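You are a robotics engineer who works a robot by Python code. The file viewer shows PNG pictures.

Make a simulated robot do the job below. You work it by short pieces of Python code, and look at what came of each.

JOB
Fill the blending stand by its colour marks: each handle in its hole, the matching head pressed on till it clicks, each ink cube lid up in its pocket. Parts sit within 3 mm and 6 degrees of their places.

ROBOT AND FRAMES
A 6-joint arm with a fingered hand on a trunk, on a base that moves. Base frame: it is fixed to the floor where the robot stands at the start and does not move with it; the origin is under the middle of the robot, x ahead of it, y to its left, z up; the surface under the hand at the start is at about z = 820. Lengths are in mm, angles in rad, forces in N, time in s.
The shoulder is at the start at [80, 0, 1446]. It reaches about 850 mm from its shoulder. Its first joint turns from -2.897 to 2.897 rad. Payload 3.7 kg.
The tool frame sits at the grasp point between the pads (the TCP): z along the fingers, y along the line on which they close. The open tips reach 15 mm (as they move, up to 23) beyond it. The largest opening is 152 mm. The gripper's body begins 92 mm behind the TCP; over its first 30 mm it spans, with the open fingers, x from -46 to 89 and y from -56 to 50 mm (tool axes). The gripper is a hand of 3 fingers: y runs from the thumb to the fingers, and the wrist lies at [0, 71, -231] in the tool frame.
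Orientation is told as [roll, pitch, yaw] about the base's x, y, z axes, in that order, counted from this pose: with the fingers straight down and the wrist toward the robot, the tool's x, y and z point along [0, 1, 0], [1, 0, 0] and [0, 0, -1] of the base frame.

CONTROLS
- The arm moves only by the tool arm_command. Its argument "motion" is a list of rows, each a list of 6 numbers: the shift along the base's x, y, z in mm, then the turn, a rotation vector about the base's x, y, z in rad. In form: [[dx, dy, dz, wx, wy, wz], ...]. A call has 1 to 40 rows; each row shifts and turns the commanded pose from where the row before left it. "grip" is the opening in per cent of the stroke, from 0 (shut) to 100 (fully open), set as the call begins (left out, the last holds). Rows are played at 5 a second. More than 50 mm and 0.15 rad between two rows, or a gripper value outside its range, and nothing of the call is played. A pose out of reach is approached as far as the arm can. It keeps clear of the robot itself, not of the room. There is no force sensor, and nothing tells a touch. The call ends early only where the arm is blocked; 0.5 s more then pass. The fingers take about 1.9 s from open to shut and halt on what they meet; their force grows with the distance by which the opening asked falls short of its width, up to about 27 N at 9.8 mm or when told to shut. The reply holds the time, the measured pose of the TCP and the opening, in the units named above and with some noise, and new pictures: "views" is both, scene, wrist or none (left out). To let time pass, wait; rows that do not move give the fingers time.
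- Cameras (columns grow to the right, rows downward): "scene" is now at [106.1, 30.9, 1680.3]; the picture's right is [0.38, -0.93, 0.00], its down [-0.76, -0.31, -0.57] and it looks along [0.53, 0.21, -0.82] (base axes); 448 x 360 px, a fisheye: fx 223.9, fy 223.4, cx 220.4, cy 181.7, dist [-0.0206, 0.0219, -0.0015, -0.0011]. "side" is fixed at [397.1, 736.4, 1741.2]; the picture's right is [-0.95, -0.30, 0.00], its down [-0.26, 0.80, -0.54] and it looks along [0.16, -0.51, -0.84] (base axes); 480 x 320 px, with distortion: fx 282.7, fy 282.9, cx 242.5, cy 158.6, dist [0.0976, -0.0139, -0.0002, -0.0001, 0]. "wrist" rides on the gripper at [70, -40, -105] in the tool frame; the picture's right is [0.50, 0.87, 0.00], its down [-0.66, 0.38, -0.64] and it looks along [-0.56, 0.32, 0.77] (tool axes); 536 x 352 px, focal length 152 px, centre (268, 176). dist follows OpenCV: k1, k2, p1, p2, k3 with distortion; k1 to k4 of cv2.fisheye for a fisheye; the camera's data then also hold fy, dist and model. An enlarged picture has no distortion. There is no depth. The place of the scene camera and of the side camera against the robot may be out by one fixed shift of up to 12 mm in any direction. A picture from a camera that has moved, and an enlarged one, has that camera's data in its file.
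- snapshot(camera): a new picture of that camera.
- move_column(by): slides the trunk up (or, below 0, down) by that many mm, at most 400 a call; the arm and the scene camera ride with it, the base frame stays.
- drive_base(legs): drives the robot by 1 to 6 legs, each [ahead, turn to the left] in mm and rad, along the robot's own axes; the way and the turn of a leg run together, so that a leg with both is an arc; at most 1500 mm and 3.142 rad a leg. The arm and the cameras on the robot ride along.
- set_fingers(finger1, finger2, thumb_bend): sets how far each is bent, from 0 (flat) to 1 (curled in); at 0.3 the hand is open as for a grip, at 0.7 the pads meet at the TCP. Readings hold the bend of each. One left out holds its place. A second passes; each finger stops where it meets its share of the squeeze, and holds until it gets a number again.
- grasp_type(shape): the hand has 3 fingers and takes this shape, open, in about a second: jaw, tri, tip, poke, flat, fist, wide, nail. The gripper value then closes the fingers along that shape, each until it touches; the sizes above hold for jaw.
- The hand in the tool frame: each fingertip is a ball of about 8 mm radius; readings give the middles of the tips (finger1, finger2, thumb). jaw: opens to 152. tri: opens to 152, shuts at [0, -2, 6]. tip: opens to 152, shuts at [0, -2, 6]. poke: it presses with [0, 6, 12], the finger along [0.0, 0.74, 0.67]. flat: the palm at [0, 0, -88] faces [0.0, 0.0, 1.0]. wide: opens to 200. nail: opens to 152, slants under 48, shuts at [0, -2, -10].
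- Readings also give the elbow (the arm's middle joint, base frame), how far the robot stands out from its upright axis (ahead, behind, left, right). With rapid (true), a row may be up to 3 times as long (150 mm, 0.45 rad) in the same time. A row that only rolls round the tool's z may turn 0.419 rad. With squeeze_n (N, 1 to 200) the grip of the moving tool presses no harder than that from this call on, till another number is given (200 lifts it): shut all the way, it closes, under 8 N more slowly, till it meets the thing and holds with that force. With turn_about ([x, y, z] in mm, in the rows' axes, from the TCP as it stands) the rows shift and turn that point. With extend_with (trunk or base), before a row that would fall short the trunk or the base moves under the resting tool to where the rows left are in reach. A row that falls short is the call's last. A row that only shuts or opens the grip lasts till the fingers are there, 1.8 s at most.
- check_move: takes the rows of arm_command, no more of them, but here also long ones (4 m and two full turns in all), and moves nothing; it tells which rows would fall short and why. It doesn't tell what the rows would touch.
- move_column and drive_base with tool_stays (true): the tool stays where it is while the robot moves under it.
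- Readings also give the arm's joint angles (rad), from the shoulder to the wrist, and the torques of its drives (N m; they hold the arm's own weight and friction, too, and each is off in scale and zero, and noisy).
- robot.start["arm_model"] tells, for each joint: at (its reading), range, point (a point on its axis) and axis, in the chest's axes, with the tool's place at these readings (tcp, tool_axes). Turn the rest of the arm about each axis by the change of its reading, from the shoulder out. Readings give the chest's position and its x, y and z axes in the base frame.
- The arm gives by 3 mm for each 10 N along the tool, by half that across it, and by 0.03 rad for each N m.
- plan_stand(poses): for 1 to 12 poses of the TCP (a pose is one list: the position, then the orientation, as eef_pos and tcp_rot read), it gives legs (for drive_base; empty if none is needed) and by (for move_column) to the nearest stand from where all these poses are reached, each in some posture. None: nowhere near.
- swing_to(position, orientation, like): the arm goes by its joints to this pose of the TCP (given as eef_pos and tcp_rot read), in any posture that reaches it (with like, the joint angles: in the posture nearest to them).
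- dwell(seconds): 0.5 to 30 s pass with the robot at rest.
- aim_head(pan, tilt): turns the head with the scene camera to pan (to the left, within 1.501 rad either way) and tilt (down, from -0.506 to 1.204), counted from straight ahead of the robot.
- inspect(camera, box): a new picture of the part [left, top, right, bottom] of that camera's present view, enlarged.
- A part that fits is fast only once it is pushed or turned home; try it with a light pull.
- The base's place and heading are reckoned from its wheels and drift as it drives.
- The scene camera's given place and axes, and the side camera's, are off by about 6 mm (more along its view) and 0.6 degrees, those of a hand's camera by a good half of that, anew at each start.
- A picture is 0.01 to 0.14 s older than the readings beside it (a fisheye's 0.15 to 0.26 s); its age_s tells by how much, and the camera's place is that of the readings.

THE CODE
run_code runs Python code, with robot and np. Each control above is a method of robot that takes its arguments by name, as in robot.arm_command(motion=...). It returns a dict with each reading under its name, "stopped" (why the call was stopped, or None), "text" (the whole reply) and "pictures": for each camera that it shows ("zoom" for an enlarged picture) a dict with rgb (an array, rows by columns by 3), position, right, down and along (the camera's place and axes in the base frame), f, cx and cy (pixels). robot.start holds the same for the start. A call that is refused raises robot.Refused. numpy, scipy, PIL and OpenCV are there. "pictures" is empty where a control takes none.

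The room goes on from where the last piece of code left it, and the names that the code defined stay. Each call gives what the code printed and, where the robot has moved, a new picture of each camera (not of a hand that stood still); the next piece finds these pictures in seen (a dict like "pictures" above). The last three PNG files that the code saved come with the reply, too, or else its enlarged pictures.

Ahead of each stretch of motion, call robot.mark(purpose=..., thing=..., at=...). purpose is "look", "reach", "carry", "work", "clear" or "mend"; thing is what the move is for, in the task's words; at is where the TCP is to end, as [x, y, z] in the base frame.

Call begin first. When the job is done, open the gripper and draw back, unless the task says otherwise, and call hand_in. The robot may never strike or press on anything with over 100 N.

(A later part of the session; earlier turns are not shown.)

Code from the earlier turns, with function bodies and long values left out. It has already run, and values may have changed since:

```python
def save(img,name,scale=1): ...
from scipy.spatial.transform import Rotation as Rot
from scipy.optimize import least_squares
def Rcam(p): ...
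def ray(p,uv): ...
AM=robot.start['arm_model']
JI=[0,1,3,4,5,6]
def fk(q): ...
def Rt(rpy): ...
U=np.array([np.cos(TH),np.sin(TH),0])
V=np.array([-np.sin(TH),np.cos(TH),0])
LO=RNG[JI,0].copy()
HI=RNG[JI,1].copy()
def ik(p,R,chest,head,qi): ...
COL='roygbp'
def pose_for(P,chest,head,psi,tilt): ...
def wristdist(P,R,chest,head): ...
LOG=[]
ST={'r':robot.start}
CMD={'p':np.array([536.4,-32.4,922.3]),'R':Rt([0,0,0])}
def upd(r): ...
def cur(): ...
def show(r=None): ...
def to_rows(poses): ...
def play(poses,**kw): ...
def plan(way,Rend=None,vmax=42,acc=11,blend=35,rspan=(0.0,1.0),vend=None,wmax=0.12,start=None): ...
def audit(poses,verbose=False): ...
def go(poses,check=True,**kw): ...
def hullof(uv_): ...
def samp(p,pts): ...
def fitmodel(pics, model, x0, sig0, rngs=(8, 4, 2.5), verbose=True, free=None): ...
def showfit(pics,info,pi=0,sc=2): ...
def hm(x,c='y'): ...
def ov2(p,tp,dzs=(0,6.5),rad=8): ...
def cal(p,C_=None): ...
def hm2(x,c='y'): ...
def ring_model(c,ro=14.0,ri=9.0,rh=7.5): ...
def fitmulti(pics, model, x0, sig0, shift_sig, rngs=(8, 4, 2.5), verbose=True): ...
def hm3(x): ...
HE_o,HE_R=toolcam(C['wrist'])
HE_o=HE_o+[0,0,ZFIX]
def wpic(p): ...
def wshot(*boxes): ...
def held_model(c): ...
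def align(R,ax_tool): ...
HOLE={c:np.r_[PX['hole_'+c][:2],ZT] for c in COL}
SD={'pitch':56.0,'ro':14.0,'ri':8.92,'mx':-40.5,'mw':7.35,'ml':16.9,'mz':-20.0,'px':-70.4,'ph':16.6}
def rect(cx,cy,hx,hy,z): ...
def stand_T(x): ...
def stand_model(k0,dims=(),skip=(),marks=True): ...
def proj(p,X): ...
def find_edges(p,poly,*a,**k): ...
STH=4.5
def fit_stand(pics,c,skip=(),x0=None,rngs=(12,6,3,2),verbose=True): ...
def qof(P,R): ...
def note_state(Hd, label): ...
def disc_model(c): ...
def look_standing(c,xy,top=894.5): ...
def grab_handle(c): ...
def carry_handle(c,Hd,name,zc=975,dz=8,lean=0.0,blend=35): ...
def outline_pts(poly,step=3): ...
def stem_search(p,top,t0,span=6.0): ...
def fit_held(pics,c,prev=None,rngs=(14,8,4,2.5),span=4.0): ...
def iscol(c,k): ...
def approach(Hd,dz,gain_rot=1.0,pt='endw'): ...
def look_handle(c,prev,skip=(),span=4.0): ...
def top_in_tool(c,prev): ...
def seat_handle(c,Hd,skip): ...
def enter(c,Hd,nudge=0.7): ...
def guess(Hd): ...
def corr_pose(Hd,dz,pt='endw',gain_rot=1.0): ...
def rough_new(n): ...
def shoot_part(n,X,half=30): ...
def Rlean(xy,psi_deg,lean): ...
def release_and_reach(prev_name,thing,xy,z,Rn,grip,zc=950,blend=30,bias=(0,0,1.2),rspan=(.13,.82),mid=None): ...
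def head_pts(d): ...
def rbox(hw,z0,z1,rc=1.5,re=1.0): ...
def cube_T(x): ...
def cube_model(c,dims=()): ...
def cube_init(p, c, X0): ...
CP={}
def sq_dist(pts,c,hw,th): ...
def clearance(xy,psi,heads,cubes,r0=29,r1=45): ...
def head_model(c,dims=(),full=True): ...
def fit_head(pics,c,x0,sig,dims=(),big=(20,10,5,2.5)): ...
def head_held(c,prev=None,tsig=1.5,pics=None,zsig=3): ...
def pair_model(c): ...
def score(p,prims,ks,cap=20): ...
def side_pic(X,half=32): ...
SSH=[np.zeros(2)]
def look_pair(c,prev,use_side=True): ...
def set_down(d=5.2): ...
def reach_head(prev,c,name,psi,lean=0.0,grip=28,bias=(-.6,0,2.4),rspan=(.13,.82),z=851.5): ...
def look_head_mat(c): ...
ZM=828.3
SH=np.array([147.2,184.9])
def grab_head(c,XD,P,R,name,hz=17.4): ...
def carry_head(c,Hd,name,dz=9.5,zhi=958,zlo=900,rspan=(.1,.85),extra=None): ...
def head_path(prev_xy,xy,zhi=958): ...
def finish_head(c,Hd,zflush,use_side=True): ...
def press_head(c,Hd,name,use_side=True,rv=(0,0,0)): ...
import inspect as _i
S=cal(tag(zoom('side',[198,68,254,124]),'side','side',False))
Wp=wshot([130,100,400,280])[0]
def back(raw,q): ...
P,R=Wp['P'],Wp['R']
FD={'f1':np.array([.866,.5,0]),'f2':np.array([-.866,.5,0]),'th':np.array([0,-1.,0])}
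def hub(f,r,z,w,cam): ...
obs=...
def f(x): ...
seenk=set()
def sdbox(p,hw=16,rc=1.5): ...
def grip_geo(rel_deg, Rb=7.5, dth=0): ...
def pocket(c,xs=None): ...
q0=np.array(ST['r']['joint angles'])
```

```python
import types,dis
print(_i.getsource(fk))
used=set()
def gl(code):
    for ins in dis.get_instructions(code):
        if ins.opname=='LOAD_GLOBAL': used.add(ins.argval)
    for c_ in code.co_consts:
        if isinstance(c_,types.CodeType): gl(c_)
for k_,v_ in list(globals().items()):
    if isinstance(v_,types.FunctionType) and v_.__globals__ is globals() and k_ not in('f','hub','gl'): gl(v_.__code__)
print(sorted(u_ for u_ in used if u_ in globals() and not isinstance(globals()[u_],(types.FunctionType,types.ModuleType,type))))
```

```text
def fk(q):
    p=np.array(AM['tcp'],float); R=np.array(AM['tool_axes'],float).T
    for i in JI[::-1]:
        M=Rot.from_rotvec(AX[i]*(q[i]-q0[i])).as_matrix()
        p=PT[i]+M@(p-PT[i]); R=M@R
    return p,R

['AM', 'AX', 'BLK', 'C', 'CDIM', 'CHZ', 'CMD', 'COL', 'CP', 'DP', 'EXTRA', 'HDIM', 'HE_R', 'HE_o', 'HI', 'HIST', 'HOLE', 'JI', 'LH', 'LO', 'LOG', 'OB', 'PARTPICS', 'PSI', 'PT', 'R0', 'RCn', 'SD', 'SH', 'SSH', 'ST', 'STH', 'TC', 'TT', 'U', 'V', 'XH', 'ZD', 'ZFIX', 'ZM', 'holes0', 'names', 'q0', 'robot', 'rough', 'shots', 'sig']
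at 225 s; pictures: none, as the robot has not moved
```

```python
q0=np.array(AM['at'],float); qn=np.array(ST['r']['joint angles'])
print(ik(*cur(),np.array(ST['r']['chest position']),.1772,qn),qn, U,V,SH)
def posture(Pq,psi,cz,lean=0):
    chest=np.array([68,170.5,cz]); Rq=pose_for(Pq,chest,.1772,np.radians(psi),lean)[0]; q,e=ik(Pq,Rq,chest,.1772,qn); D,ez=wristdist(Pq,Rq,chest,.1772); return (float(round(e,1)),round(D),round(ez),q[[3,5,6]].round(2).tolist())
for cz in (1260,1290):
    print('chest',cz)
    for c,psis in (('p',[115.7]),('b',[95.3,185.3]),('g',[161.8,71.8]),('y',[122]),('o',[83.2,173.2])):
        for psi in psis: print(' cube',c,psi,[posture(np.r_[CP[c][:2],z],psi,cz) for z in (850,895)])
    for c in 'pbgyor': print(' pocket',c,[posture(np.r_[pocket(c)[:2]+[3,-1],z],130.1,cz) for z in (852,895)])
```

```text
(array([ 0.33,  0.9 ,  0.  ,  1.41, -0.52, -1.73, -2.52]), np.float64(1.6512333610133092e-13)) [ 0.33  0.9   0.    1.42 -0.52 -1.74 -2.52] [0.98 0.18 0.  ] [-0.18  0.98  0.  ] [147.2 184.9]
chest 1260
 cube p 115.7 [(0.0, 490, 988, [1.51, -1.87, -1.99]), (0.0, 475, 1000, [1.59, -1.97, -2.09])]
 cube b 95.3 [(29.1, 544, 1029, [0.95, -2.01, -1.36]), (47.9, 531, 1040, [0.43, -2.01, -1.25])]
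 cube b 185.3 [(0.0, 455, 968, [1.7, -1.5, -2.78]), (0.0, 439, 980, [1.78, -1.63, -2.82])]
 cube g 161.8 [(0.0, 502, 995, [1.44, -1.69, -2.15]), (0.0, 488, 1007, [1.53, -1.8, -2.24])]
 cube g 71.8 [(15.6, 590, 1090, [0.22, -2.01, -0.52]), (42.3, 578, 1093, [0.22, -2.01, -0.59])]
 cube y 122 [(36.1, 435, 958, [1.84, -2.01, -1.83]), (57.1, 419, 970, [1.95, -2.01, -1.94])]
 cube o 83.2 [(86.2, 440, 960, [1.92, -2.01, -1.5]), (107.0, 424, 972, [2.05, -2.01, -1.61])]
 cube o 173.2 [(0.0, 353, 928, [2.16, -1.69, -2.73]), (0.0, 332, 938, [2.25, -1.86, -2.8])]
 pocket p [(0.0, 571, 1060, [0.94, -1.11, -2.86]), (0.0, 559, 1068, [1.05, -1.25, -2.89])]
 pocket b [(0.0, 540, 1027, [1.19, -1.26, -2.8]), (0.0, 527, 1037, [1.28, -1.38, -2.83])]
 pocket g [(0.0, 514, 1005, [1.37, -1.36, -2.73]), (0.0, 500, 1016, [1.45, -1.49, -2.77])]
 pocket y [(0.0, 492, 990, [1.5, -1.45, -2.66]), (0.0, 478, 1002, [1.58, -1.57, -2.7])]
 pocket o [(0.0, 477, 980, [1.59, -1.52, -2.57]), (0.0, 462, 992, [1.66, -1.65, -2.63])]
 pocket r [(0.0, 467, 975, [1.64, -1.59, -2.49]), (0.0, 453, 987, [1.71, -1.71, -2.55])]
chest 1290
 cube p 115.7 [(0.0, 502, 1012, [1.44, -1.79, -1.92]), (0.0, 485, 1021, [1.54, -1.9, -2.02])]
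 cube b 95.3 [(12.1, 554, 1055, [1.0, -2.01, -1.32]), (37.0, 539, 1062, [0.85, -2.01, -1.37])]
 cube b 185.3 [(0.0, 468, 992, [1.63, -1.4, -2.75]), (0.0, 449, 1001, [1.73, -1.54, -2.79])]
 cube g 161.8 [(0.0, 513, 1020, [1.37, -1.62, -2.1]), (0.0, 497, 1029, [1.47, -1.73, -2.18])]
 cube g 71.8 [(4.5, 600, 1128, [0.27, -2.01, -0.5]), (24.5, 586, 1120, [0.22, -2.01, -0.54])]
 cube y 122 [(21.2, 449, 982, [1.75, -2.01, -1.75]), (43.3, 430, 991, [1.88, -2.01, -1.86])]
 cube o 83.2 [(71.4, 453, 984, [1.82, -2.01, -1.43]), (93.3, 434, 994, [1.97, -2.01, -1.53])]
 cube o 173.2 [(0.0, 369, 954, [2.09, -1.58, -2.69]), (0.0, 345, 961, [2.19, -1.75, -2.75])]
 pocket p [(0.0, 581, 1089, [0.83, -1.01, -2.84]), (0.0, 567, 1092, [0.98, -1.16, -2.87])]
 pocket b [(0.0, 550, 1052, [1.11, -1.16, -2.78]), (0.0, 536, 1059, [1.22, -1.3, -2.81])]
 pocket g [(0.0, 525, 1029, [1.3, -1.27, -2.7]), (0.0, 509, 1038, [1.4, -1.4, -2.74])]
 pocket y [(0.0, 504, 1014, [1.43, -1.36, -2.62]), (0.0, 488, 1023, [1.52, -1.49, -2.67])]
 pocket o [(0.0, 489, 1004, [1.52, -1.44, -2.54]), (0.0, 472, 1013, [1.61, -1.56, -2.59])]
 pocket r [(0.0, 479, 999, [1.57, -1.5, -2.44]), (0.0, 462, 1008, [1.66, -1.63, -2.51])]
at 225 s; pictures: none, as the robot has not moved
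```

```python
for cz in (1275,1300,1325):
    print('chest',cz)
    for c,psis in (('p',[100.6,103]),('b',[170.2]),('g',[146.7]),('y',[122,129,190,197,204]),('o',[173.2])):
        for psi in psis: print(' cube',c,psi,[posture(np.r_[CP[c][:2],z],psi,cz) for z in (850,895)])
    for c,psi in (('p',115),('p',130),('b',115),('g',115),('y',115),('y',108)): print(' pocket',c,psi,[posture(np.r_[pocket(c)[:2]+[3,-1],z],psi,cz) for z in (852,895)])
```

```text
chest 1275
 cube p 100.6 [(0.0, 513, 1011, [1.38, -1.96, -1.74]), (11.7, 498, 1022, [1.46, -2.01, -1.84])]
 cube p 103 [(0.0, 510, 1009, [1.39, -1.94, -1.77]), (7.0, 495, 1020, [1.48, -2.01, -1.88])]
 cube b 170.2 [(0.0, 471, 984, [1.62, -1.52, -2.52]), (0.0, 454, 995, [1.7, -1.65, -2.58])]
 cube g 146.7 [(0.0, 524, 1020, [1.3, -1.77, -1.9]), (0.0, 509, 1030, [1.4, -1.88, -1.99])]
 cube y 122 [(28.7, 442, 970, [1.79, -2.01, -1.79]), (50.3, 424, 980, [1.91, -2.01, -1.9])]
 cube y 129 [(14.9, 434, 966, [1.81, -2.01, -1.88]), (36.8, 416, 977, [1.93, -2.01, -1.99])]
 cube y 190 [(0.0, 378, 946, [2.06, -1.61, -2.73]), (0.0, 357, 954, [2.15, -1.77, -2.78])]
 cube y 197 [(0.0, 374, 945, [2.07, -1.58, -2.84]), (0.0, 353, 953, [2.16, -1.75, -2.88])]
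 cube y 204 [(0.0, 372, 944, [2.08, -1.56, -2.95]), (0.0, 351, 953, [2.17, -1.73, -2.98])]
 cube o 173.2 [(0.0, 361, 941, [2.13, -1.64, -2.71]), (0.0, 339, 949, [2.22, -1.8, -2.77])]
 pocket p 115 [(0.0, 582, 1084, [0.81, -1.11, -2.52]), (0.0, 570, 1088, [0.95, -1.25, -2.58])]
 pocket p 130 [(0.0, 575, 1074, [0.89, -1.06, -2.85]), (0.0, 562, 1080, [1.01, -1.2, -2.88])]
 pocket b 115 [(0.0, 553, 1047, [1.09, -1.27, -2.49]), (0.0, 540, 1056, [1.2, -1.39, -2.55])]
 pocket g 115 [(0.0, 529, 1025, [1.27, -1.39, -2.44]), (0.0, 514, 1034, [1.37, -1.51, -2.5])]
 pocket y 115 [(0.0, 509, 1009, [1.4, -1.49, -2.38]), (0.0, 494, 1020, [1.49, -1.6, -2.45])]
 pocket y 108 [(0.0, 515, 1014, [1.36, -1.53, -2.27]), (0.0, 501, 1024, [1.45, -1.65, -2.34])]
chest 1300
 cube p 100.6 [(0.0, 523, 1032, [1.31, -1.9, -1.68]), (0.0, 506, 1040, [1.42, -2.0, -1.78])]
 cube p 103 [(0.0, 520, 1030, [1.33, -1.88, -1.71]), (0.0, 503, 1038, [1.44, -1.98, -1.82])]
 cube b 170.2 [(0.0, 481, 1005, [1.56, -1.45, -2.48]), (0.0, 463, 1014, [1.66, -1.58, -2.54])]
 cube g 146.7 [(0.0, 534, 1041, [1.24, -1.71, -1.84]), (0.0, 517, 1049, [1.35, -1.82, -1.94])]
 cube y 122 [(16.0, 453, 991, [1.72, -2.01, -1.72]), (38.5, 433, 999, [1.85, -2.01, -1.84])]
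 cube y 129 [(2.1, 446, 987, [1.74, -2.01, -1.82]), (24.8, 426, 996, [1.87, -2.01, -1.93])]
 cube y 190 [(0.0, 391, 968, [2.0, -1.52, -2.7]), (0.0, 368, 974, [2.1, -1.68, -2.75])]
 cube y 197 [(0.0, 388, 967, [2.01, -1.49, -2.81]), (0.0, 364, 973, [2.11, -1.66, -2.86])]
 cube y 204 [(0.0, 386, 966, [2.02, -1.47, -2.94]), (0.0, 362, 972, [2.12, -1.64, -2.96])]
 cube o 173.2 [(0.0, 375, 963, [2.07, -1.55, -2.68]), (0.0, 350, 969, [2.17, -1.71, -2.74])]
 pocket p 115 [(0.0, 591, 1112, [0.7, -1.01, -2.47]), (0.0, 577, 1110, [0.88, -1.17, -2.55])]
 pocket p 130 [(0.0, 584, 1100, [0.79, -0.97, -2.82]), (0.0, 570, 1101, [0.95, -1.12, -2.86])]
 pocket b 115 [(0.0, 562, 1070, [1.01, -1.19, -2.46]), (0.0, 547, 1075, [1.14, -1.32, -2.52])]
 pocket g 115 [(0.0, 538, 1046, [1.21, -1.32, -2.41]), (0.0, 522, 1053, [1.32, -1.44, -2.47])]
 pocket y 115 [(0.0, 519, 1030, [1.34, -1.42, -2.34]), (0.0, 502, 1038, [1.44, -1.54, -2.41])]
 pocket y 108 [(0.0, 525, 1035, [1.3, -1.47, -2.22]), (0.0, 509, 1043, [1.4, -1.58, -2.3])]
chest 1325
 cube p 100.6 [(0.0, 534, 1055, [1.24, -1.83, -1.62]), (0.0, 515, 1060, [1.36, -1.95, -1.72])]
 cube p 103 [(0.0, 531, 1053, [1.26, -1.81, -1.65]), (0.0, 512, 1058, [1.38, -1.93, -1.76])]
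 cube b 170.2 [(0.0, 493, 1027, [1.49, -1.37, -2.44]), (0.0, 473, 1033, [1.61, -1.51, -2.51])]
 cube g 146.7 [(0.0, 545, 1064, [1.16, -1.64, -1.79]), (0.0, 526, 1069, [1.29, -1.76, -1.89])]
 cube y 122 [(2.8, 466, 1012, [1.64, -2.01, -1.66]), (26.2, 444, 1019, [1.78, -2.01, -1.78])]
 cube y 129 [(0.0, 459, 1009, [1.68, -1.95, -1.75]), (12.4, 437, 1015, [1.8, -2.01, -1.87])]
 cube y 190 [(0.0, 406, 990, [1.93, -1.44, -2.66]), (0.0, 380, 995, [2.04, -1.59, -2.72])]
 cube y 197 [(0.0, 403, 989, [1.95, -1.4, -2.79]), (0.0, 377, 994, [2.06, -1.57, -2.83])]
 cube y 204 [(0.0, 400, 989, [1.96, -1.38, -2.92]), (0.0, 375, 993, [2.07, -1.54, -2.95])]
 cube o 173.2 [(0.0, 390, 987, [2.0, -1.46, -2.65]), (0.0, 363, 990, [2.12, -1.62, -2.71])]
 pocket p 115 [(0.0, 601, 1147, [0.53, -0.89, -2.4]), (0.0, 585, 1135, [0.79, -1.08, -2.51])]
 pocket p 130 [(0.0, 594, 1130, [0.66, -0.85, -2.79]), (0.0, 578, 1124, [0.87, -1.04, -2.84])]
 pocket b 115 [(0.0, 573, 1095, [0.92, -1.11, -2.41]), (0.0, 556, 1097, [1.07, -1.25, -2.48])]
 pocket g 115 [(0.0, 549, 1069, [1.13, -1.24, -2.37]), (0.0, 531, 1073, [1.26, -1.37, -2.43])]
 pocket y 115 [(0.0, 530, 1053, [1.27, -1.34, -2.3]), (0.0, 512, 1058, [1.38, -1.47, -2.37])]
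 pocket y 108 [(0.0, 536, 1057, [1.22, -1.39, -2.18]), (0.0, 518, 1063, [1.34, -1.52, -2.26])]
at 225 s; pictures: none, as the robot has not moved
```

```python
REL=112.5
def grip_pose(c,rel=None,k=None,psi_near=None,x=None):
    rel=REL if rel is None else rel; x=CP[c] if x is None else x
    yaw=np.degrees(x[3]/100); k=round((psi_near-yaw-rel)/90); yaw+=90*k
    g_,_=grip_geo(rel,Rb=8.2); a=np.radians(yaw); xy=x[:2]+np.array([[np.cos(a),-np.sin(a)],[np.sin(a),np.cos(a)]])@g_[:2]
    return xy,yaw+rel,yaw
print(grip_pose('y',psi_near=197))
robot.mark(purpose='clear',thing='orange head',at=[694,44,1038])
play([(CMD['p'],CMD['R'])],grip=28); print('opened to',ST['r']['finger_gap'])
r_=upd(robot.move_column(by=124)); print(r_['stopped']); CMD['p']=CMD['p']+[0,0,124]; show()
xy,psi,_=grip_pose('y',psi_near=197); tgt=np.r_[xy,871]
ps=plan([[600,250,985],[xy[0],xy[1],915],tgt],Rt([0,0,np.radians(psi)]),blend=[120,35],vend=6,acc=10,rspan=(.05,.85))
print(audit(ps),robot.check_move(motion=to_rows(ps))['text'].split('\n')[0])
```

```text
(array([460.43, 411.75]), np.float64(196.95283924344486), np.float64(84.45283924344486))
opened to 42.1
None
t 228.7 stopped None pos [ 695.7   45.4 1038.9] rot [-0.027, 0.04, 2.138] gap 42.0 
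 tips [[25.0, 15.7, 5.7], [-25.6, 15.1, 6.4], [-0.3, -29.2, 6.5]] 
 q [0.33, 0.902, 0.0, 1.417, -0.524, -1.74, -2.527] elbow [431.4, 141.2, 1115.4] chest [67.4, 170.9, 1298.0] 
 tq [0.46, 16.1, -1.61, 5.61, -0.58, 0.27, 0.01] | cmd-meas [-0.76 -0.78  1.15] [ 2.  3. -0.]
rows 24 ik err 0.9 elbow min 1.43 q6 min -1.86 q7 -3.0 elbow z 968
False every row is in reach
at 229 s; pictures: scene, wrist, side
```

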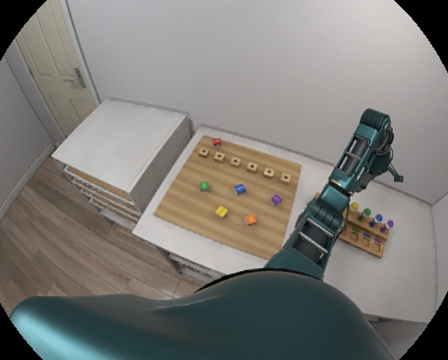

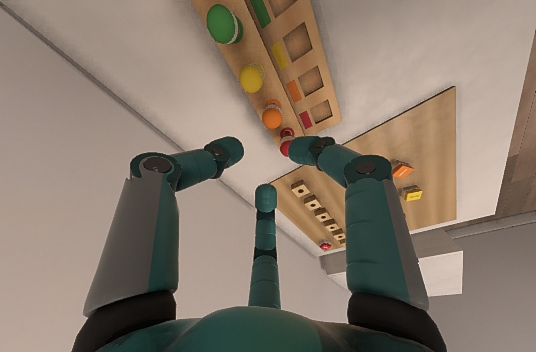

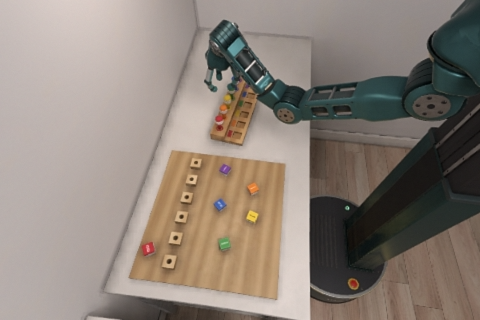

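```python
ps=plan([[600,250,985],[xy[0],xy[1],915],tgt],Rt([0,0,np.radians(psi)]),blend=[120,35],vend=6,acc=10,rspan=(.12,.93))
def look_cube(c,x0=None,sig=(4,4,.6,6,.3,.3),rngs=(14,8,4,2.5),half=27):
    x0=np.r_[CP[c][:2],ZM,CP[c][3],0,0] if x0 is None else x0
    p=shoot_part('K'+c,x0[:3]+[0,0,15],half)
    x,info=fitmodel([p],cube_model(c),x0,sig,rngs=rngs); showfit([p],info,0,2).save('a.png'); print(' sd',info['sd'],'yaw',np.degrees(x[3]/100).round(1))
    return x,p
if audit(ps):
    robot.mark(purpose='reach',thing='yellow ink cube',at=[460,412,850])
    play(ps,grip=34); show(); xk,pk=look_cube('y')
```

```text
rows 23 ik err 0.0 elbow min 1.43 q6 min -1.89 q7 -2.93 elbow z 968
t 233.8 stopped None pos [458.8 413.  869.8] rot [-0.004, 0.001, -2.847] gap 51.5 
 tips [[28.5, 17.1, 6.6], [-29.4, 17.7, 5.6], [-0.2, -34.1, 5.4]] 
 q [-0.522, 0.168, 0.0, 2.065, -0.255, -1.573, -2.822] elbow [215.6, 243.0, 968.8] chest [67.0, 171.1, 1298.1] 
 tq [0.53, 8.49, -1.52, 5.55, -0.33, 0.46, 0.08] | cmd-meas [ 1.63 -1.25  1.2 ] [-4. -0.  1.]
fit [462.39 406.97 828.92 147.33  -0.11  -0.18] med px 0.19 [(0, 176), (1, 95)]
 sd [0.06 0.05 0.13 0.23 0.24 0.24] yaw 84.4
at 234 s; pictures: scene, wrist, side, a.png
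```

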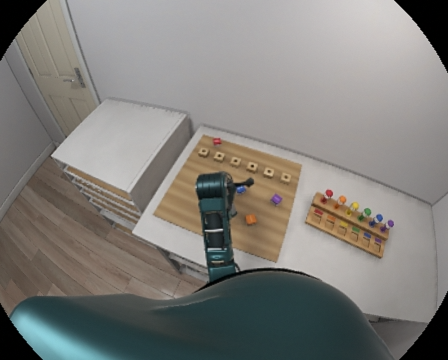

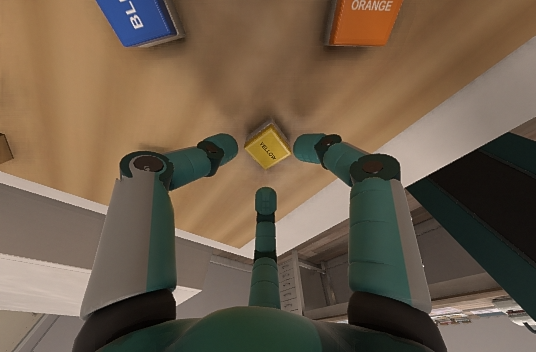

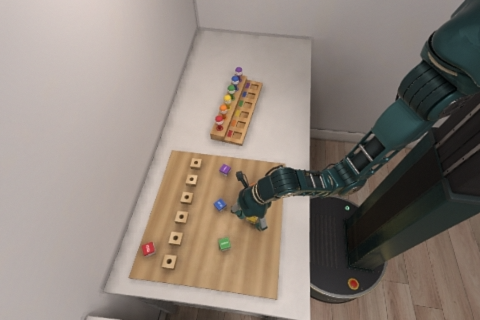

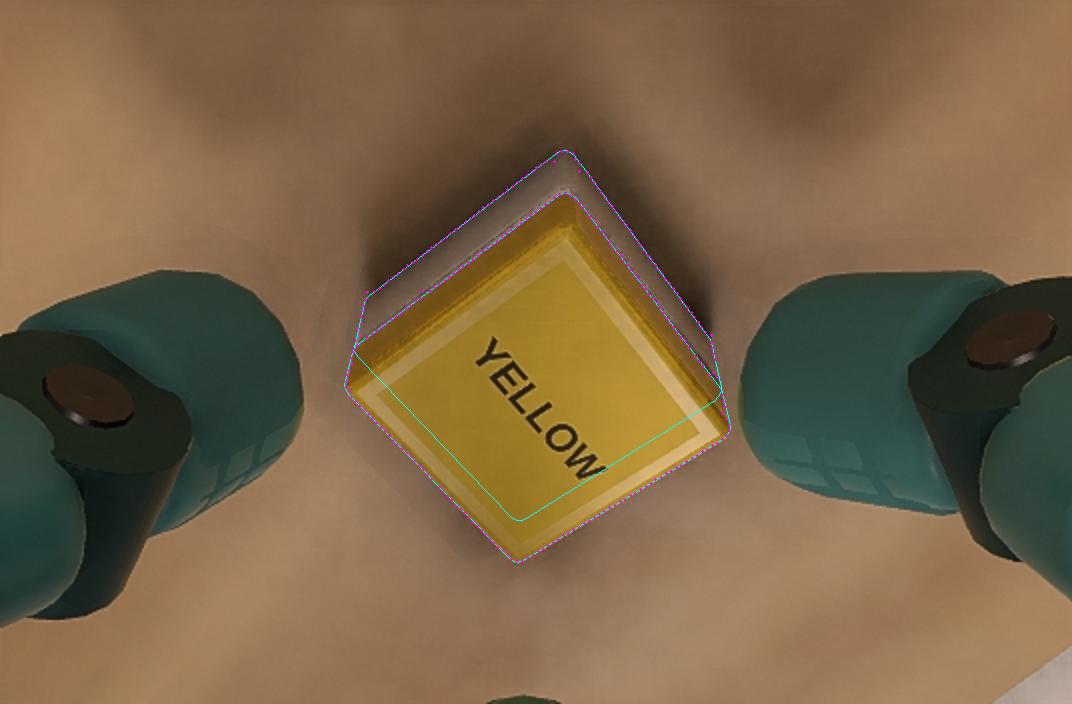

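```python
def down_on_cube(c,xk,pk,h=21.3,rel=None):
    psi0=np.degrees(np.arctan2(pk['R'][1,1],pk['R'][0,1]))
    xy,psi,yaw=grip_pose(c,rel=rel,psi_near=psi0,x=xk); z=(xk[2]+ZM)/2+h
    d=np.r_[xy,z]-pk['P']; dpsi=np.radians((psi-psi0+180)%360-180); p0,Rs=CMD['p'].copy(),CMD['R']; print('step',d,'turn',np.degrees(dpsi).round(1))
    play([(p0+d*[a,a,b],Rot.from_rotvec([0,0,dpsi*a]).as_matrix()@Rs) for a,b in ((.5,.2),(.9,.55),(1,.87),(1,1))]); show()
    print('left',np.r_[xy,z]-cur()[0]); return np.r_[xy,z]
def cube_held(c,xg,sig=(3,3,2,8,2,2),rngs=(10,5,3,2),pics=None):
    pics=pics or wshot([226,118,310,202]); P_,R_=pics[0]['P'],pics[0]['R']
    x,info=fitmodel(pics,cube_model(c),xg,sig,rngs=rngs); showfit(pics,info,0,2).save('a.png')
    Rc=Rot.from_rotvec([x[4]/100,x[5]/100,0]).as_matrix()@Rot.from_rotvec([0,0,x[3]/100]).as_matrix()
    K={'x':x,'base':R_.T@(x[:3]-P_),'Rc':R_.T@Rc,'P':P_,'R':R_,'pics':pics}
    print(' base in tool',K['base'],'yaw',np.degrees(x[3]/100).round(1),'tilt %',x[4:6],'sd',info['sd']); return K
down_on_cube('y',xk,pk)
```

```text
step [  2.8   -2.51 -20.72] turn 0.0
t 234.8 stopped None pos [463.2 408.9 850.3] rot [-0.004, 0.001, -2.847] gap 51.5 
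 tips [[28.5, 17.1, 6.6], [-29.4, 17.7, 5.6], [-0.2, -34.1, 5.4]] 
 q [-0.508, 0.141, 0.0, 2.016, -0.246, -1.499, -2.815] elbow [210.4, 237.4, 962.7] chest [67.1, 171.0, 1298.1] 
 tq [0.16, 8.34, -1.36, 6.24, -0.44, 0.46, 0.11] | cmd-meas [ 0.03  0.34 -0.02] [-4. -0.  1.]
left [-1.6   1.07 -0.39]
at 235 s; pictures: scene, wrist, side
```

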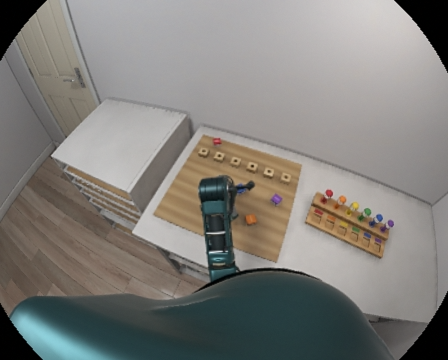

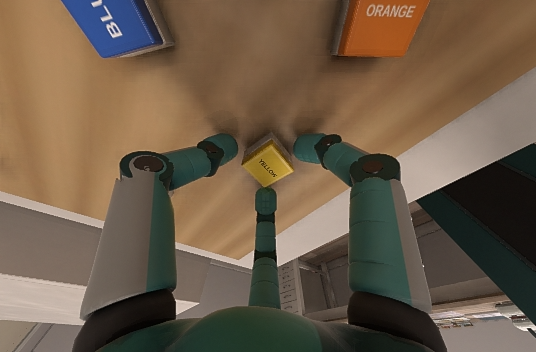

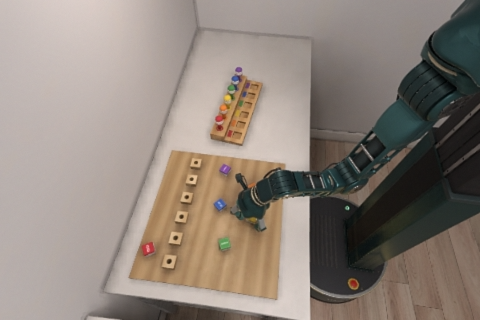

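```python
play([(CMD['p'],CMD['R'])],grip=0,squeeze_n=12); show()
KK=cube_held('y',xk)
```

```text
t 236.3 stopped None pos [463.2 409.  850.5] rot [-0.004, 0.001, -2.847] gap 34.9 
 tips [[15.6, 8.8, 2.8], [-20.2, 11.4, 4.2], [0.0, -24.1, 4.7]] 
 q [-0.508, 0.141, 0.0, 2.018, -0.246, -1.499, -2.815] elbow [210.4, 237.4, 962.7] chest [67.0, 171.0, 1298.1] 
 tq [0.45, 8.49, -1.45, 6.11, -0.34, 0.39, 0.05] | cmd-meas [ 0.03  0.24 -0.22] [-4. -0.  1.]
fit [463.18 408.45 831.94 131.83  -1.67   1.86] med px 0.25 [(0, 57), (1, 52)]
 base in tool [ 1.44 -0.34 18.93] yaw 75.5 tilt % [-1.67  1.86] sd [0.12 0.18 0.22 1.04 1.85 0.68]
at 236 s; pictures: scene, wrist, side, a.png
```

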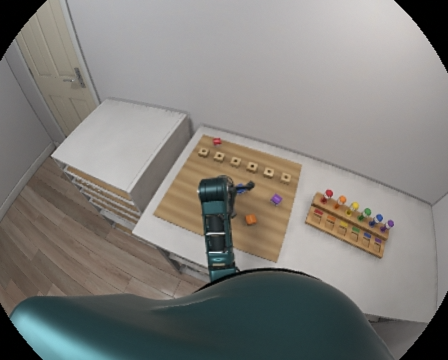

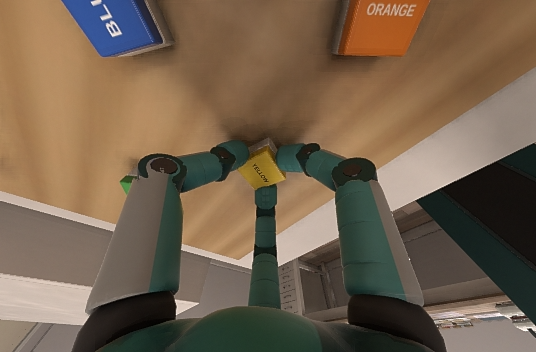

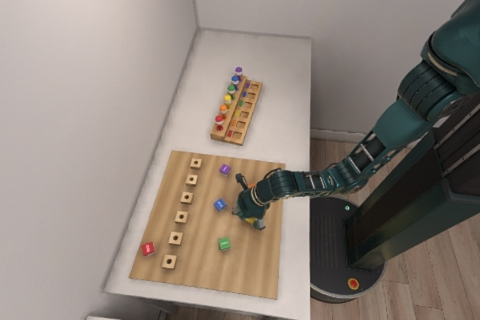

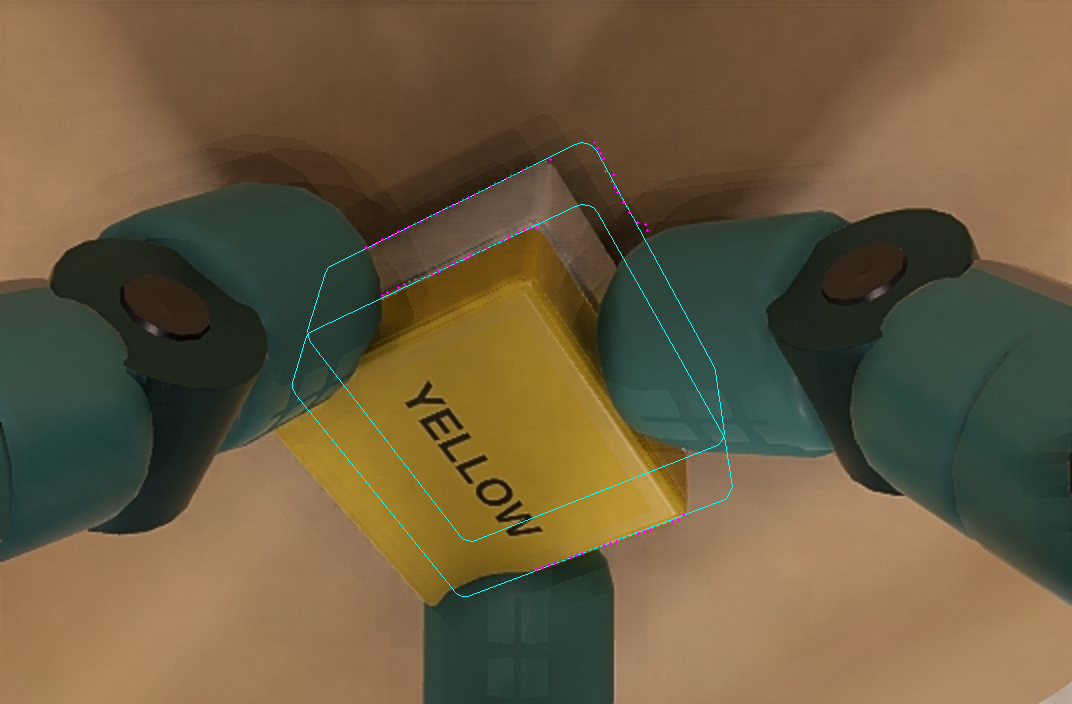

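```python
def cube_search(c,pic,x0,span=(6,6,12),step=(1.5,1.5,3)):
    M=cube_model(c); best=[]
    for a in np.arange(-span[0],span[0]+.01,step[0]):
        for b in np.arange(-span[1],span[1]+.01,step[1]):
            for t in np.arange(-span[2],span[2]+.01,step[2]):
                x=x0+[a,b,0,np.radians(t)*100,0,0]; h=hullof(proj(pic,M(x)[0][0])); q,n=outline_pts(h,5)
                ci,co=samp(pic,q-n*4),samp(pic,q+n*4); sc=(iscol(ci,c)&~iscol(co,c)).sum()*1.0-iscol(co,c).sum()*.5
                best.append((sc,a,b,t))
    sc,a,b,t=max(best); return x0+[a,b,0,np.radians(t)*100,0,0]
pk2=KK['pics']; xg=np.r_[pk2[0]['P']+pk2[0]['R']@[-3.5,-2,19],np.radians(76)*100,0,0]
xg=cube_search('y',pk2[0],xg,(3,3,6)); print(xg)
KK=cube_held('y',xg,sig=(3,3,2,8,4,4),rngs=(6,4,3,2),pics=pk2)
```

```text
[464.83 412.15 831.88 127.41   0.     0.  ]
fit [463.77 412.11 831.17 135.44  -9.14   3.77] med px 0.22 [(0, 120), (1, 51)]
 base in tool [-1.9  -1.98 19.7 ] yaw 77.6 tilt % [-9.14  3.77] sd [0.08 0.11 0.14 0.36 0.52 0.45]
at 236 s; pictures: a.png
```

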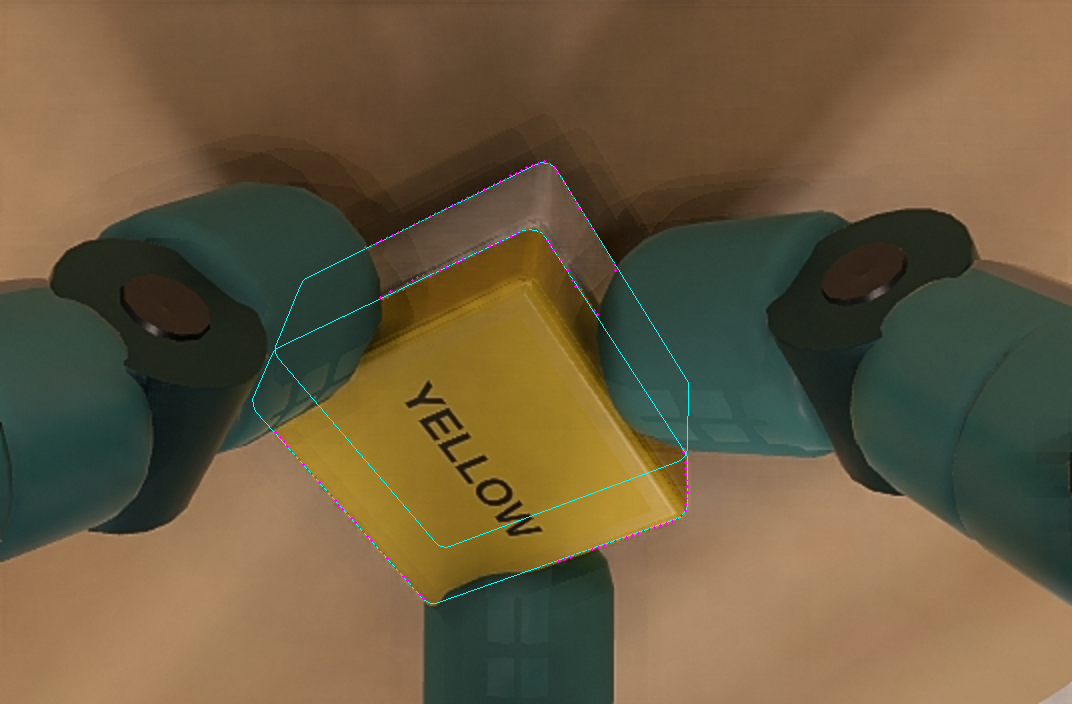

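```python
def place_pose(c,K,dz,xs=None,psi_near=115):
    xs=np.r_[HOLE[c],STH,0,0] if xs is None else xs
    best=None
    for k in range(4):
        Rd=Rot.from_rotvec([0,0,xs[3]/100+k*np.pi/2]).as_matrix()@K['Rc'].T; psi=np.degrees(np.arctan2(Rd[1,1],Rd[0,1])); e=abs((psi-psi_near+180)%360-180)
        if best is None or e<best[0]: best=(e,Rd,psi)
    Rd=best[1]; return pocket(c,xs)+[0,0,dz]-Rd@K['base'],Rd,best[2]
def carry_cube(c,K,name,dz=5,zc=897,mid=None,rspan=(.06,.75),bias=(0,-.8,1.0),psi_near=115):
    tgt,Rd,psi=place_pose(c,K,dz,psi_near=psi_near); tgt=tgt+bias; P0=CMD['p']; print('to',tgt,'psi',round(psi,1),'tool z',Rd[:,2])
    way=[[P0[0],P0[1],zc]]+(mid or [])+[[tgt[0]-3,tgt[1],zc],tgt]
    ps=plan(way,Rd,blend=[30]+[80]*len(mid or [])+[24],vend=6,acc=10,rspan=rspan)
    if not audit(ps): return None
    robot.mark(purpose='carry',thing=name,at=(tgt-[0,0,dz+6]).round().tolist())
    r=go(ps)
    if r: show()
    return r
def held_guess(K):
    P_,R_=cur(); Rc=R_@K['Rc']; az=Rc[:,2]; T=Rot.from_rotvec([-az[1],az[0],0]).as_matrix().T@Rc
    return np.r_[P_+R_@K['base'],np.arctan2(T[1,0],T[0,0])*100,-az[1]*100,az[0]*100]
if carry_cube('y',KK,'yellow ink cube'):
    pics=wshot([226,112,310,196],[130,0,400,200])
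    KK=cube_held('y',held_guess(KK),sig=(2,2,2,4,3,3),rngs=(8,4,3,2),pics=pics[:1]); save(pics[1],'b.png',2)
    S_=side_pic(KK['x'][:3]+[0,0,8]); save(S_,'c.png',2)
```

```text
to [620.63 -12.28 864.82] psi 121.7 tool z [ 0.1  -0.01 -0.99]
rows 27 ik err 0.0 elbow min 1.55 q6 min -1.7 q7 -2.9 elbow z 966
rows 27 ik err 0.0 elbow min 1.55 q6 min -1.7 q7 -2.9 elbow z 966
t 242.2 stopped None pos [618.7 -11.8 864.8] rot [-0.078, 0.064, 2.132] gap 34.1 
 tips [[17.0, 10.4, 4.9], [-21.1, 12.1, 5.7], [-0.1, -23.3, 5.2]] 
 q [0.492, 0.456, 0.0, 1.564, -0.417, -1.37, -2.473] elbow [317.7, 127.7, 1007.3] chest [67.2, 170.8, 1298.1] 
 tq [0.43, 12.5, -1.42, 6.72, -0.53, 0.39, 0.09] | cmd-meas [ 1.93 -0.48  0.02] [ 2. -2. -7.]
fit [623.74 -10.94 845.85  -1.19  -2.68  -4.26] med px 0.17 [(0, 112), (1, 53)]
 base in tool [-2.91 -0.84 19.43] yaw -0.7 tilt % [-2.68 -4.26] sd [0.08 0.11 0.14 0.33 0.41 0.51]
at 242 s; pictures: scene, wrist, side, a.png, b.png, c.png
```

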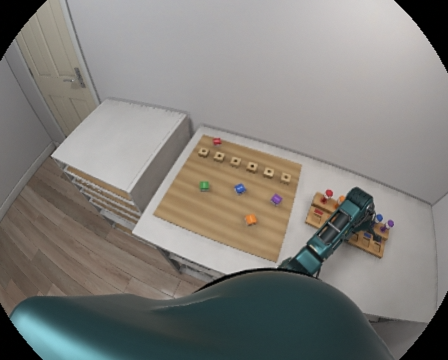

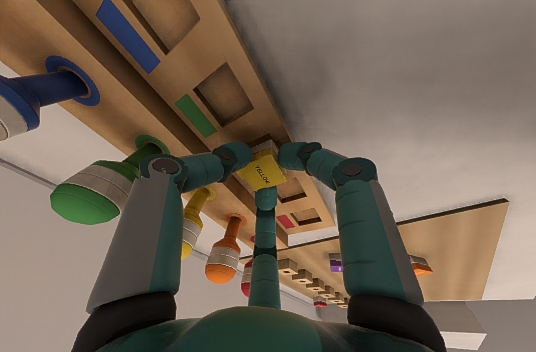

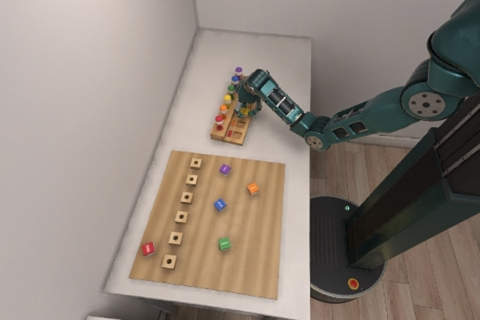

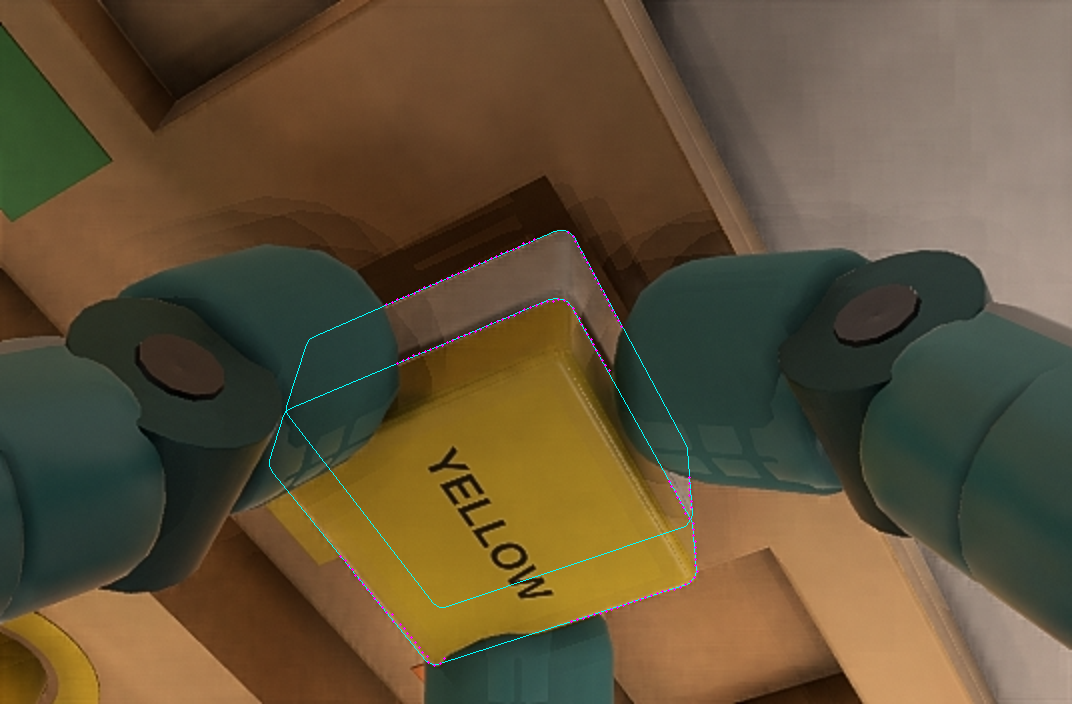

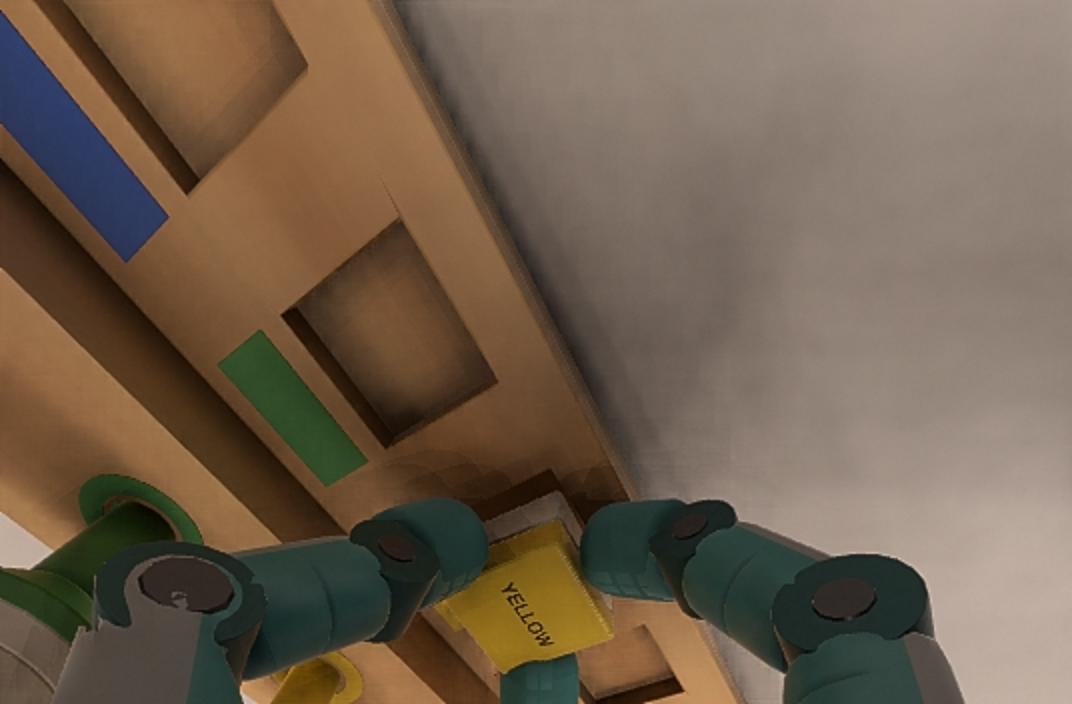

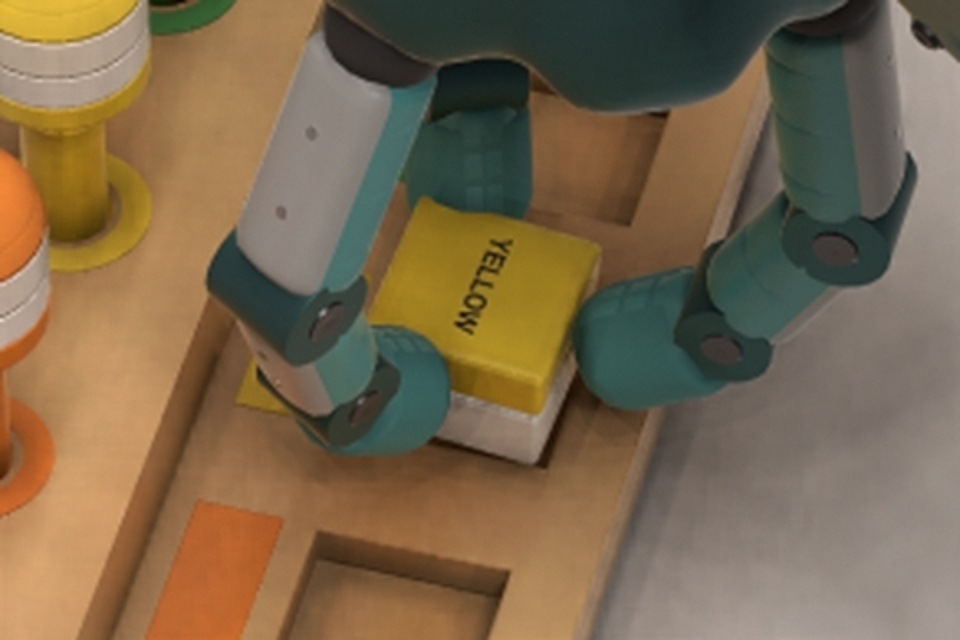

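```python
xs,inf=fit_stand([pics[1]],'y',skip=('y','o','r','b','p'))
def rim_model(k0,dims=(),ks=range(6),marks=True,cube=None):
    def m(x):
        d=dict(SD); d.update(zip(dims,x[6:])); T=stand_T(x); out=[]
        for i in ks:
            y=-(i-k0)*d['pitch']
            out.append((T(rect(d['px'],y,d['ph'],d.get('pw',d['ph']),d['mz'])),'wood2','wood2',[]))
            if marks: out.append((T(rect(d['mx'],y,d['mw'],d['ml'],d['mz'])),COL[i],'wood2',[]))
        return out
    return m
inf['prim']=rim_model(2)(xs); inf['E']=[]; showfit([pics[1]],inf,0,2).save('b.png'); showfit([pics[0]],inf,0,2).save('a.png')
```

```text
 stand [695.91  -9.95 859.77   4.37  -0.    -0.13] med 0.19 n 192
at 242 s; pictures: b.png, a.png
```

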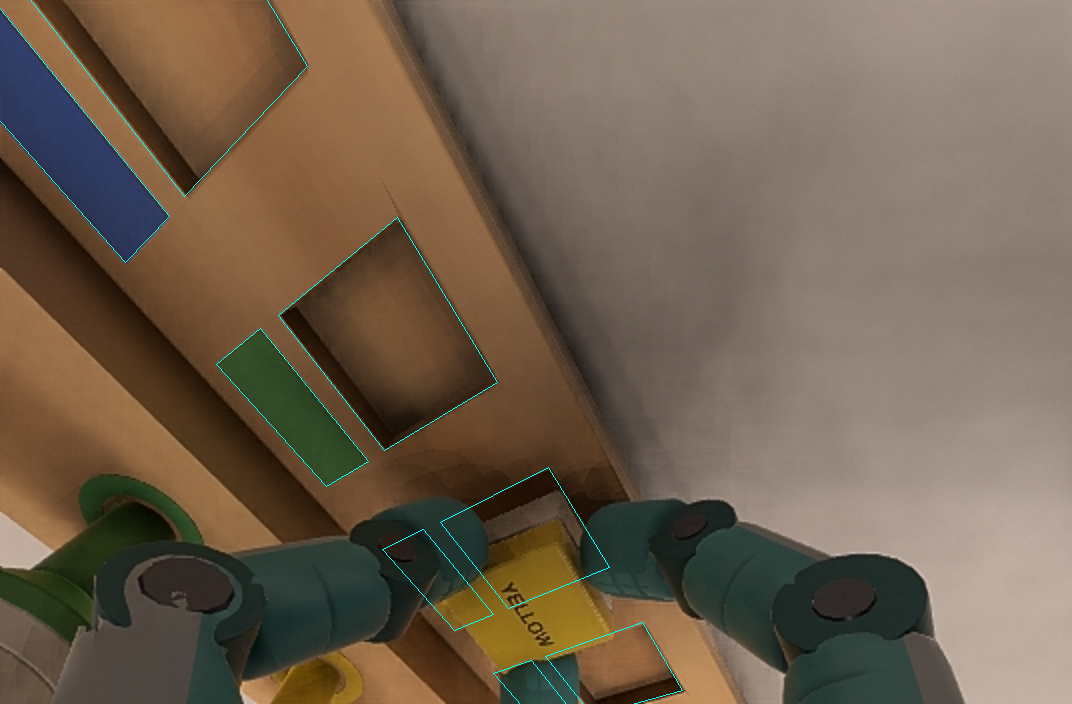

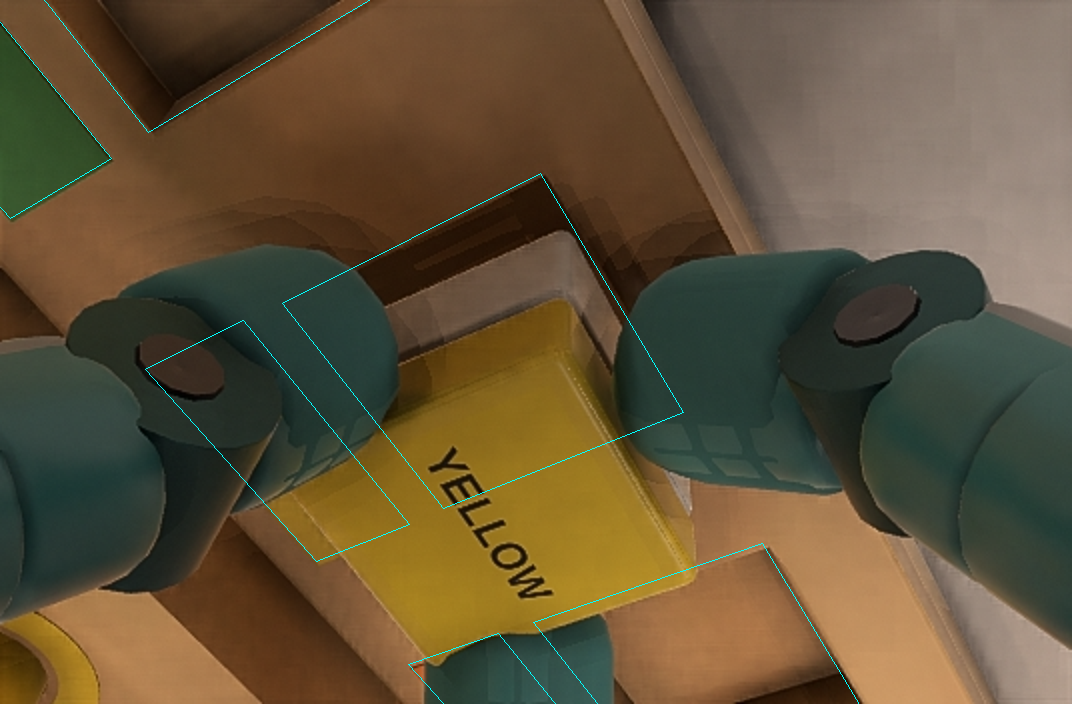

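```python
FILLED=[]
def cp_model(c):
    k0=COL.index(c); cm=cube_model(c)
    def m(x):
        out=cm(x[:6]); T=stand_T(x[6:12]); d=SD
        out.append((T(rect(d['px'],0,d['ph'],d['ph'],d['mz'])),'notfinger','notfinger',[0,1]))
        for i in range(max(0,k0-2),min(6,k0+3)):
            y=-(i-k0)*d['pitch']
            if i!=k0 and COL[i] not in FILLED: out.append((T(rect(d['px'],y,d['ph'],d['ph'],d['mz'])),'notfinger','notfinger',[0,1]))
            out.append((T(rect(d['mx'],y,d['mw'],d['ml'],d['mz'])),COL[i],'wood2',[0,1]))
        return out
    return m
def same_pose(pics):
    P_=np.mean([p['P'] for p in pics],0); R_=Rot.from_matrix([p['R'] for p in pics]).mean().as_matrix(); out=[]
    for p in pics:
        q=dict(p); q['position']=P_+R_@HE_o; Rc=R_@HE_R; q['right'],q['down'],q['along']=Rc[:,0],Rc[:,1],Rc[:,2]; q['P']=P_; q['R']=R_; out.append(q)
    return out
def look_cp(c,K,use_side=True,search=False):
    pics=same_pose(wshot([222,108,314,200],[150,40,380,200])); xg=held_guess(K)
    if search: xg=cube_search(c,pics[0],xg,(3,3,6))
    K1=cube_held(c,xg,sig=(2,2,2,4,3,3),rngs=(8,4,3,2),pics=pics[:1])
    xs,inf=fit_stand(pics,c,skip=COL,verbose=True,x0=K.get('xs',np.r_[HOLE[c],0])[:3])
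    M=cp_model(c); x0=np.r_[K1['x'],xs]; PS=list(pics); sh_=[0,0]
    if use_side:
        S_=side_pic(x0[:3]+[0,0,5]); samp(S_,np.zeros((1,2))); prim=M(x0)
        def shifted(a,b_): q=dict(S_); q['position']=S_['position']+Rcam(S_)[:,:2]@[a,b_]; return q
        bs=max((score(shifted(a,b_),prim,range(len(prim))),a,b_) for a in SSH[0][0]+np.arange(-3,3.1,.5) for b_ in SSH[0][1]+np.arange(-3,3.1,.5))
        PS.append(shifted(bs[1],bs[2])); sh_.append(1.5)
    x,info=fitmulti(PS,M,x0,[2,2,2,3,3,3,2,2,1,.3,.3,.3],sh_,rngs=(3,2,1.5),verbose=False)
    P_,R_=pics[0]['P'],pics[0]['R']; Rc=Rot.from_rotvec([x[4]/100,x[5]/100,0]).as_matrix()@Rot.from_rotvec([0,0,x[3]/100]).as_matrix()
    pk_=pocket(c,x[6:12]); dy=(np.degrees((x[3]-x[9])/100)+45)%90-45
    K2={'x':x[:6],'base':R_.T@(x[:3]-P_),'Rc':R_.T@Rc,'P':P_,'R':R_,'xs':x[6:12],'off':x[:3]-pk_,'dyaw':dy,'tilt':x[4:6]}
    print(' wrist only off',K1['x'][:3]-pocket(c,xs),'| joint off',K2['off'],'dyaw',round(dy,2),'tilt',x[4:6],'stand',x[6:12],'side shift',(np.array(bs[1:])+x[12:14]) if use_side else None,'med',round(info['med'],2))
    showfit(info['pics'],info,0,2).save('a.png')
    if use_side: showfit(info['pics'],info,2,2).save('b.png'); save(S_,'c.png',2)
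    return K2
KK=look_cp('y',KK)
```

```text
fit [623.76 -10.92 845.79  -1.2   -2.64  -4.26] med px 0.19 [(0, 104), (1, 40)]
 base in tool [-2.94 -0.84 19.49] yaw -0.7 tilt % [-2.64 -4.26] sd [0.1  0.15 0.17 0.38 0.52 0.57]
 stand [695.41  -9.8  860.5    4.45   0.12  -0.26] med 0.19 n 210
 wrist only off [-1.07  1.99  5.58] | joint off [-0.6   2.35  4.93] dyaw -3.54 tilt [-2.58 -4.97] stand [695.1   -9.86 861.03   4.46   0.29  -0.89] side shift [ 0.5  -2.19] med 0.3
at 242 s; pictures: a.png, b.png, c.png
```

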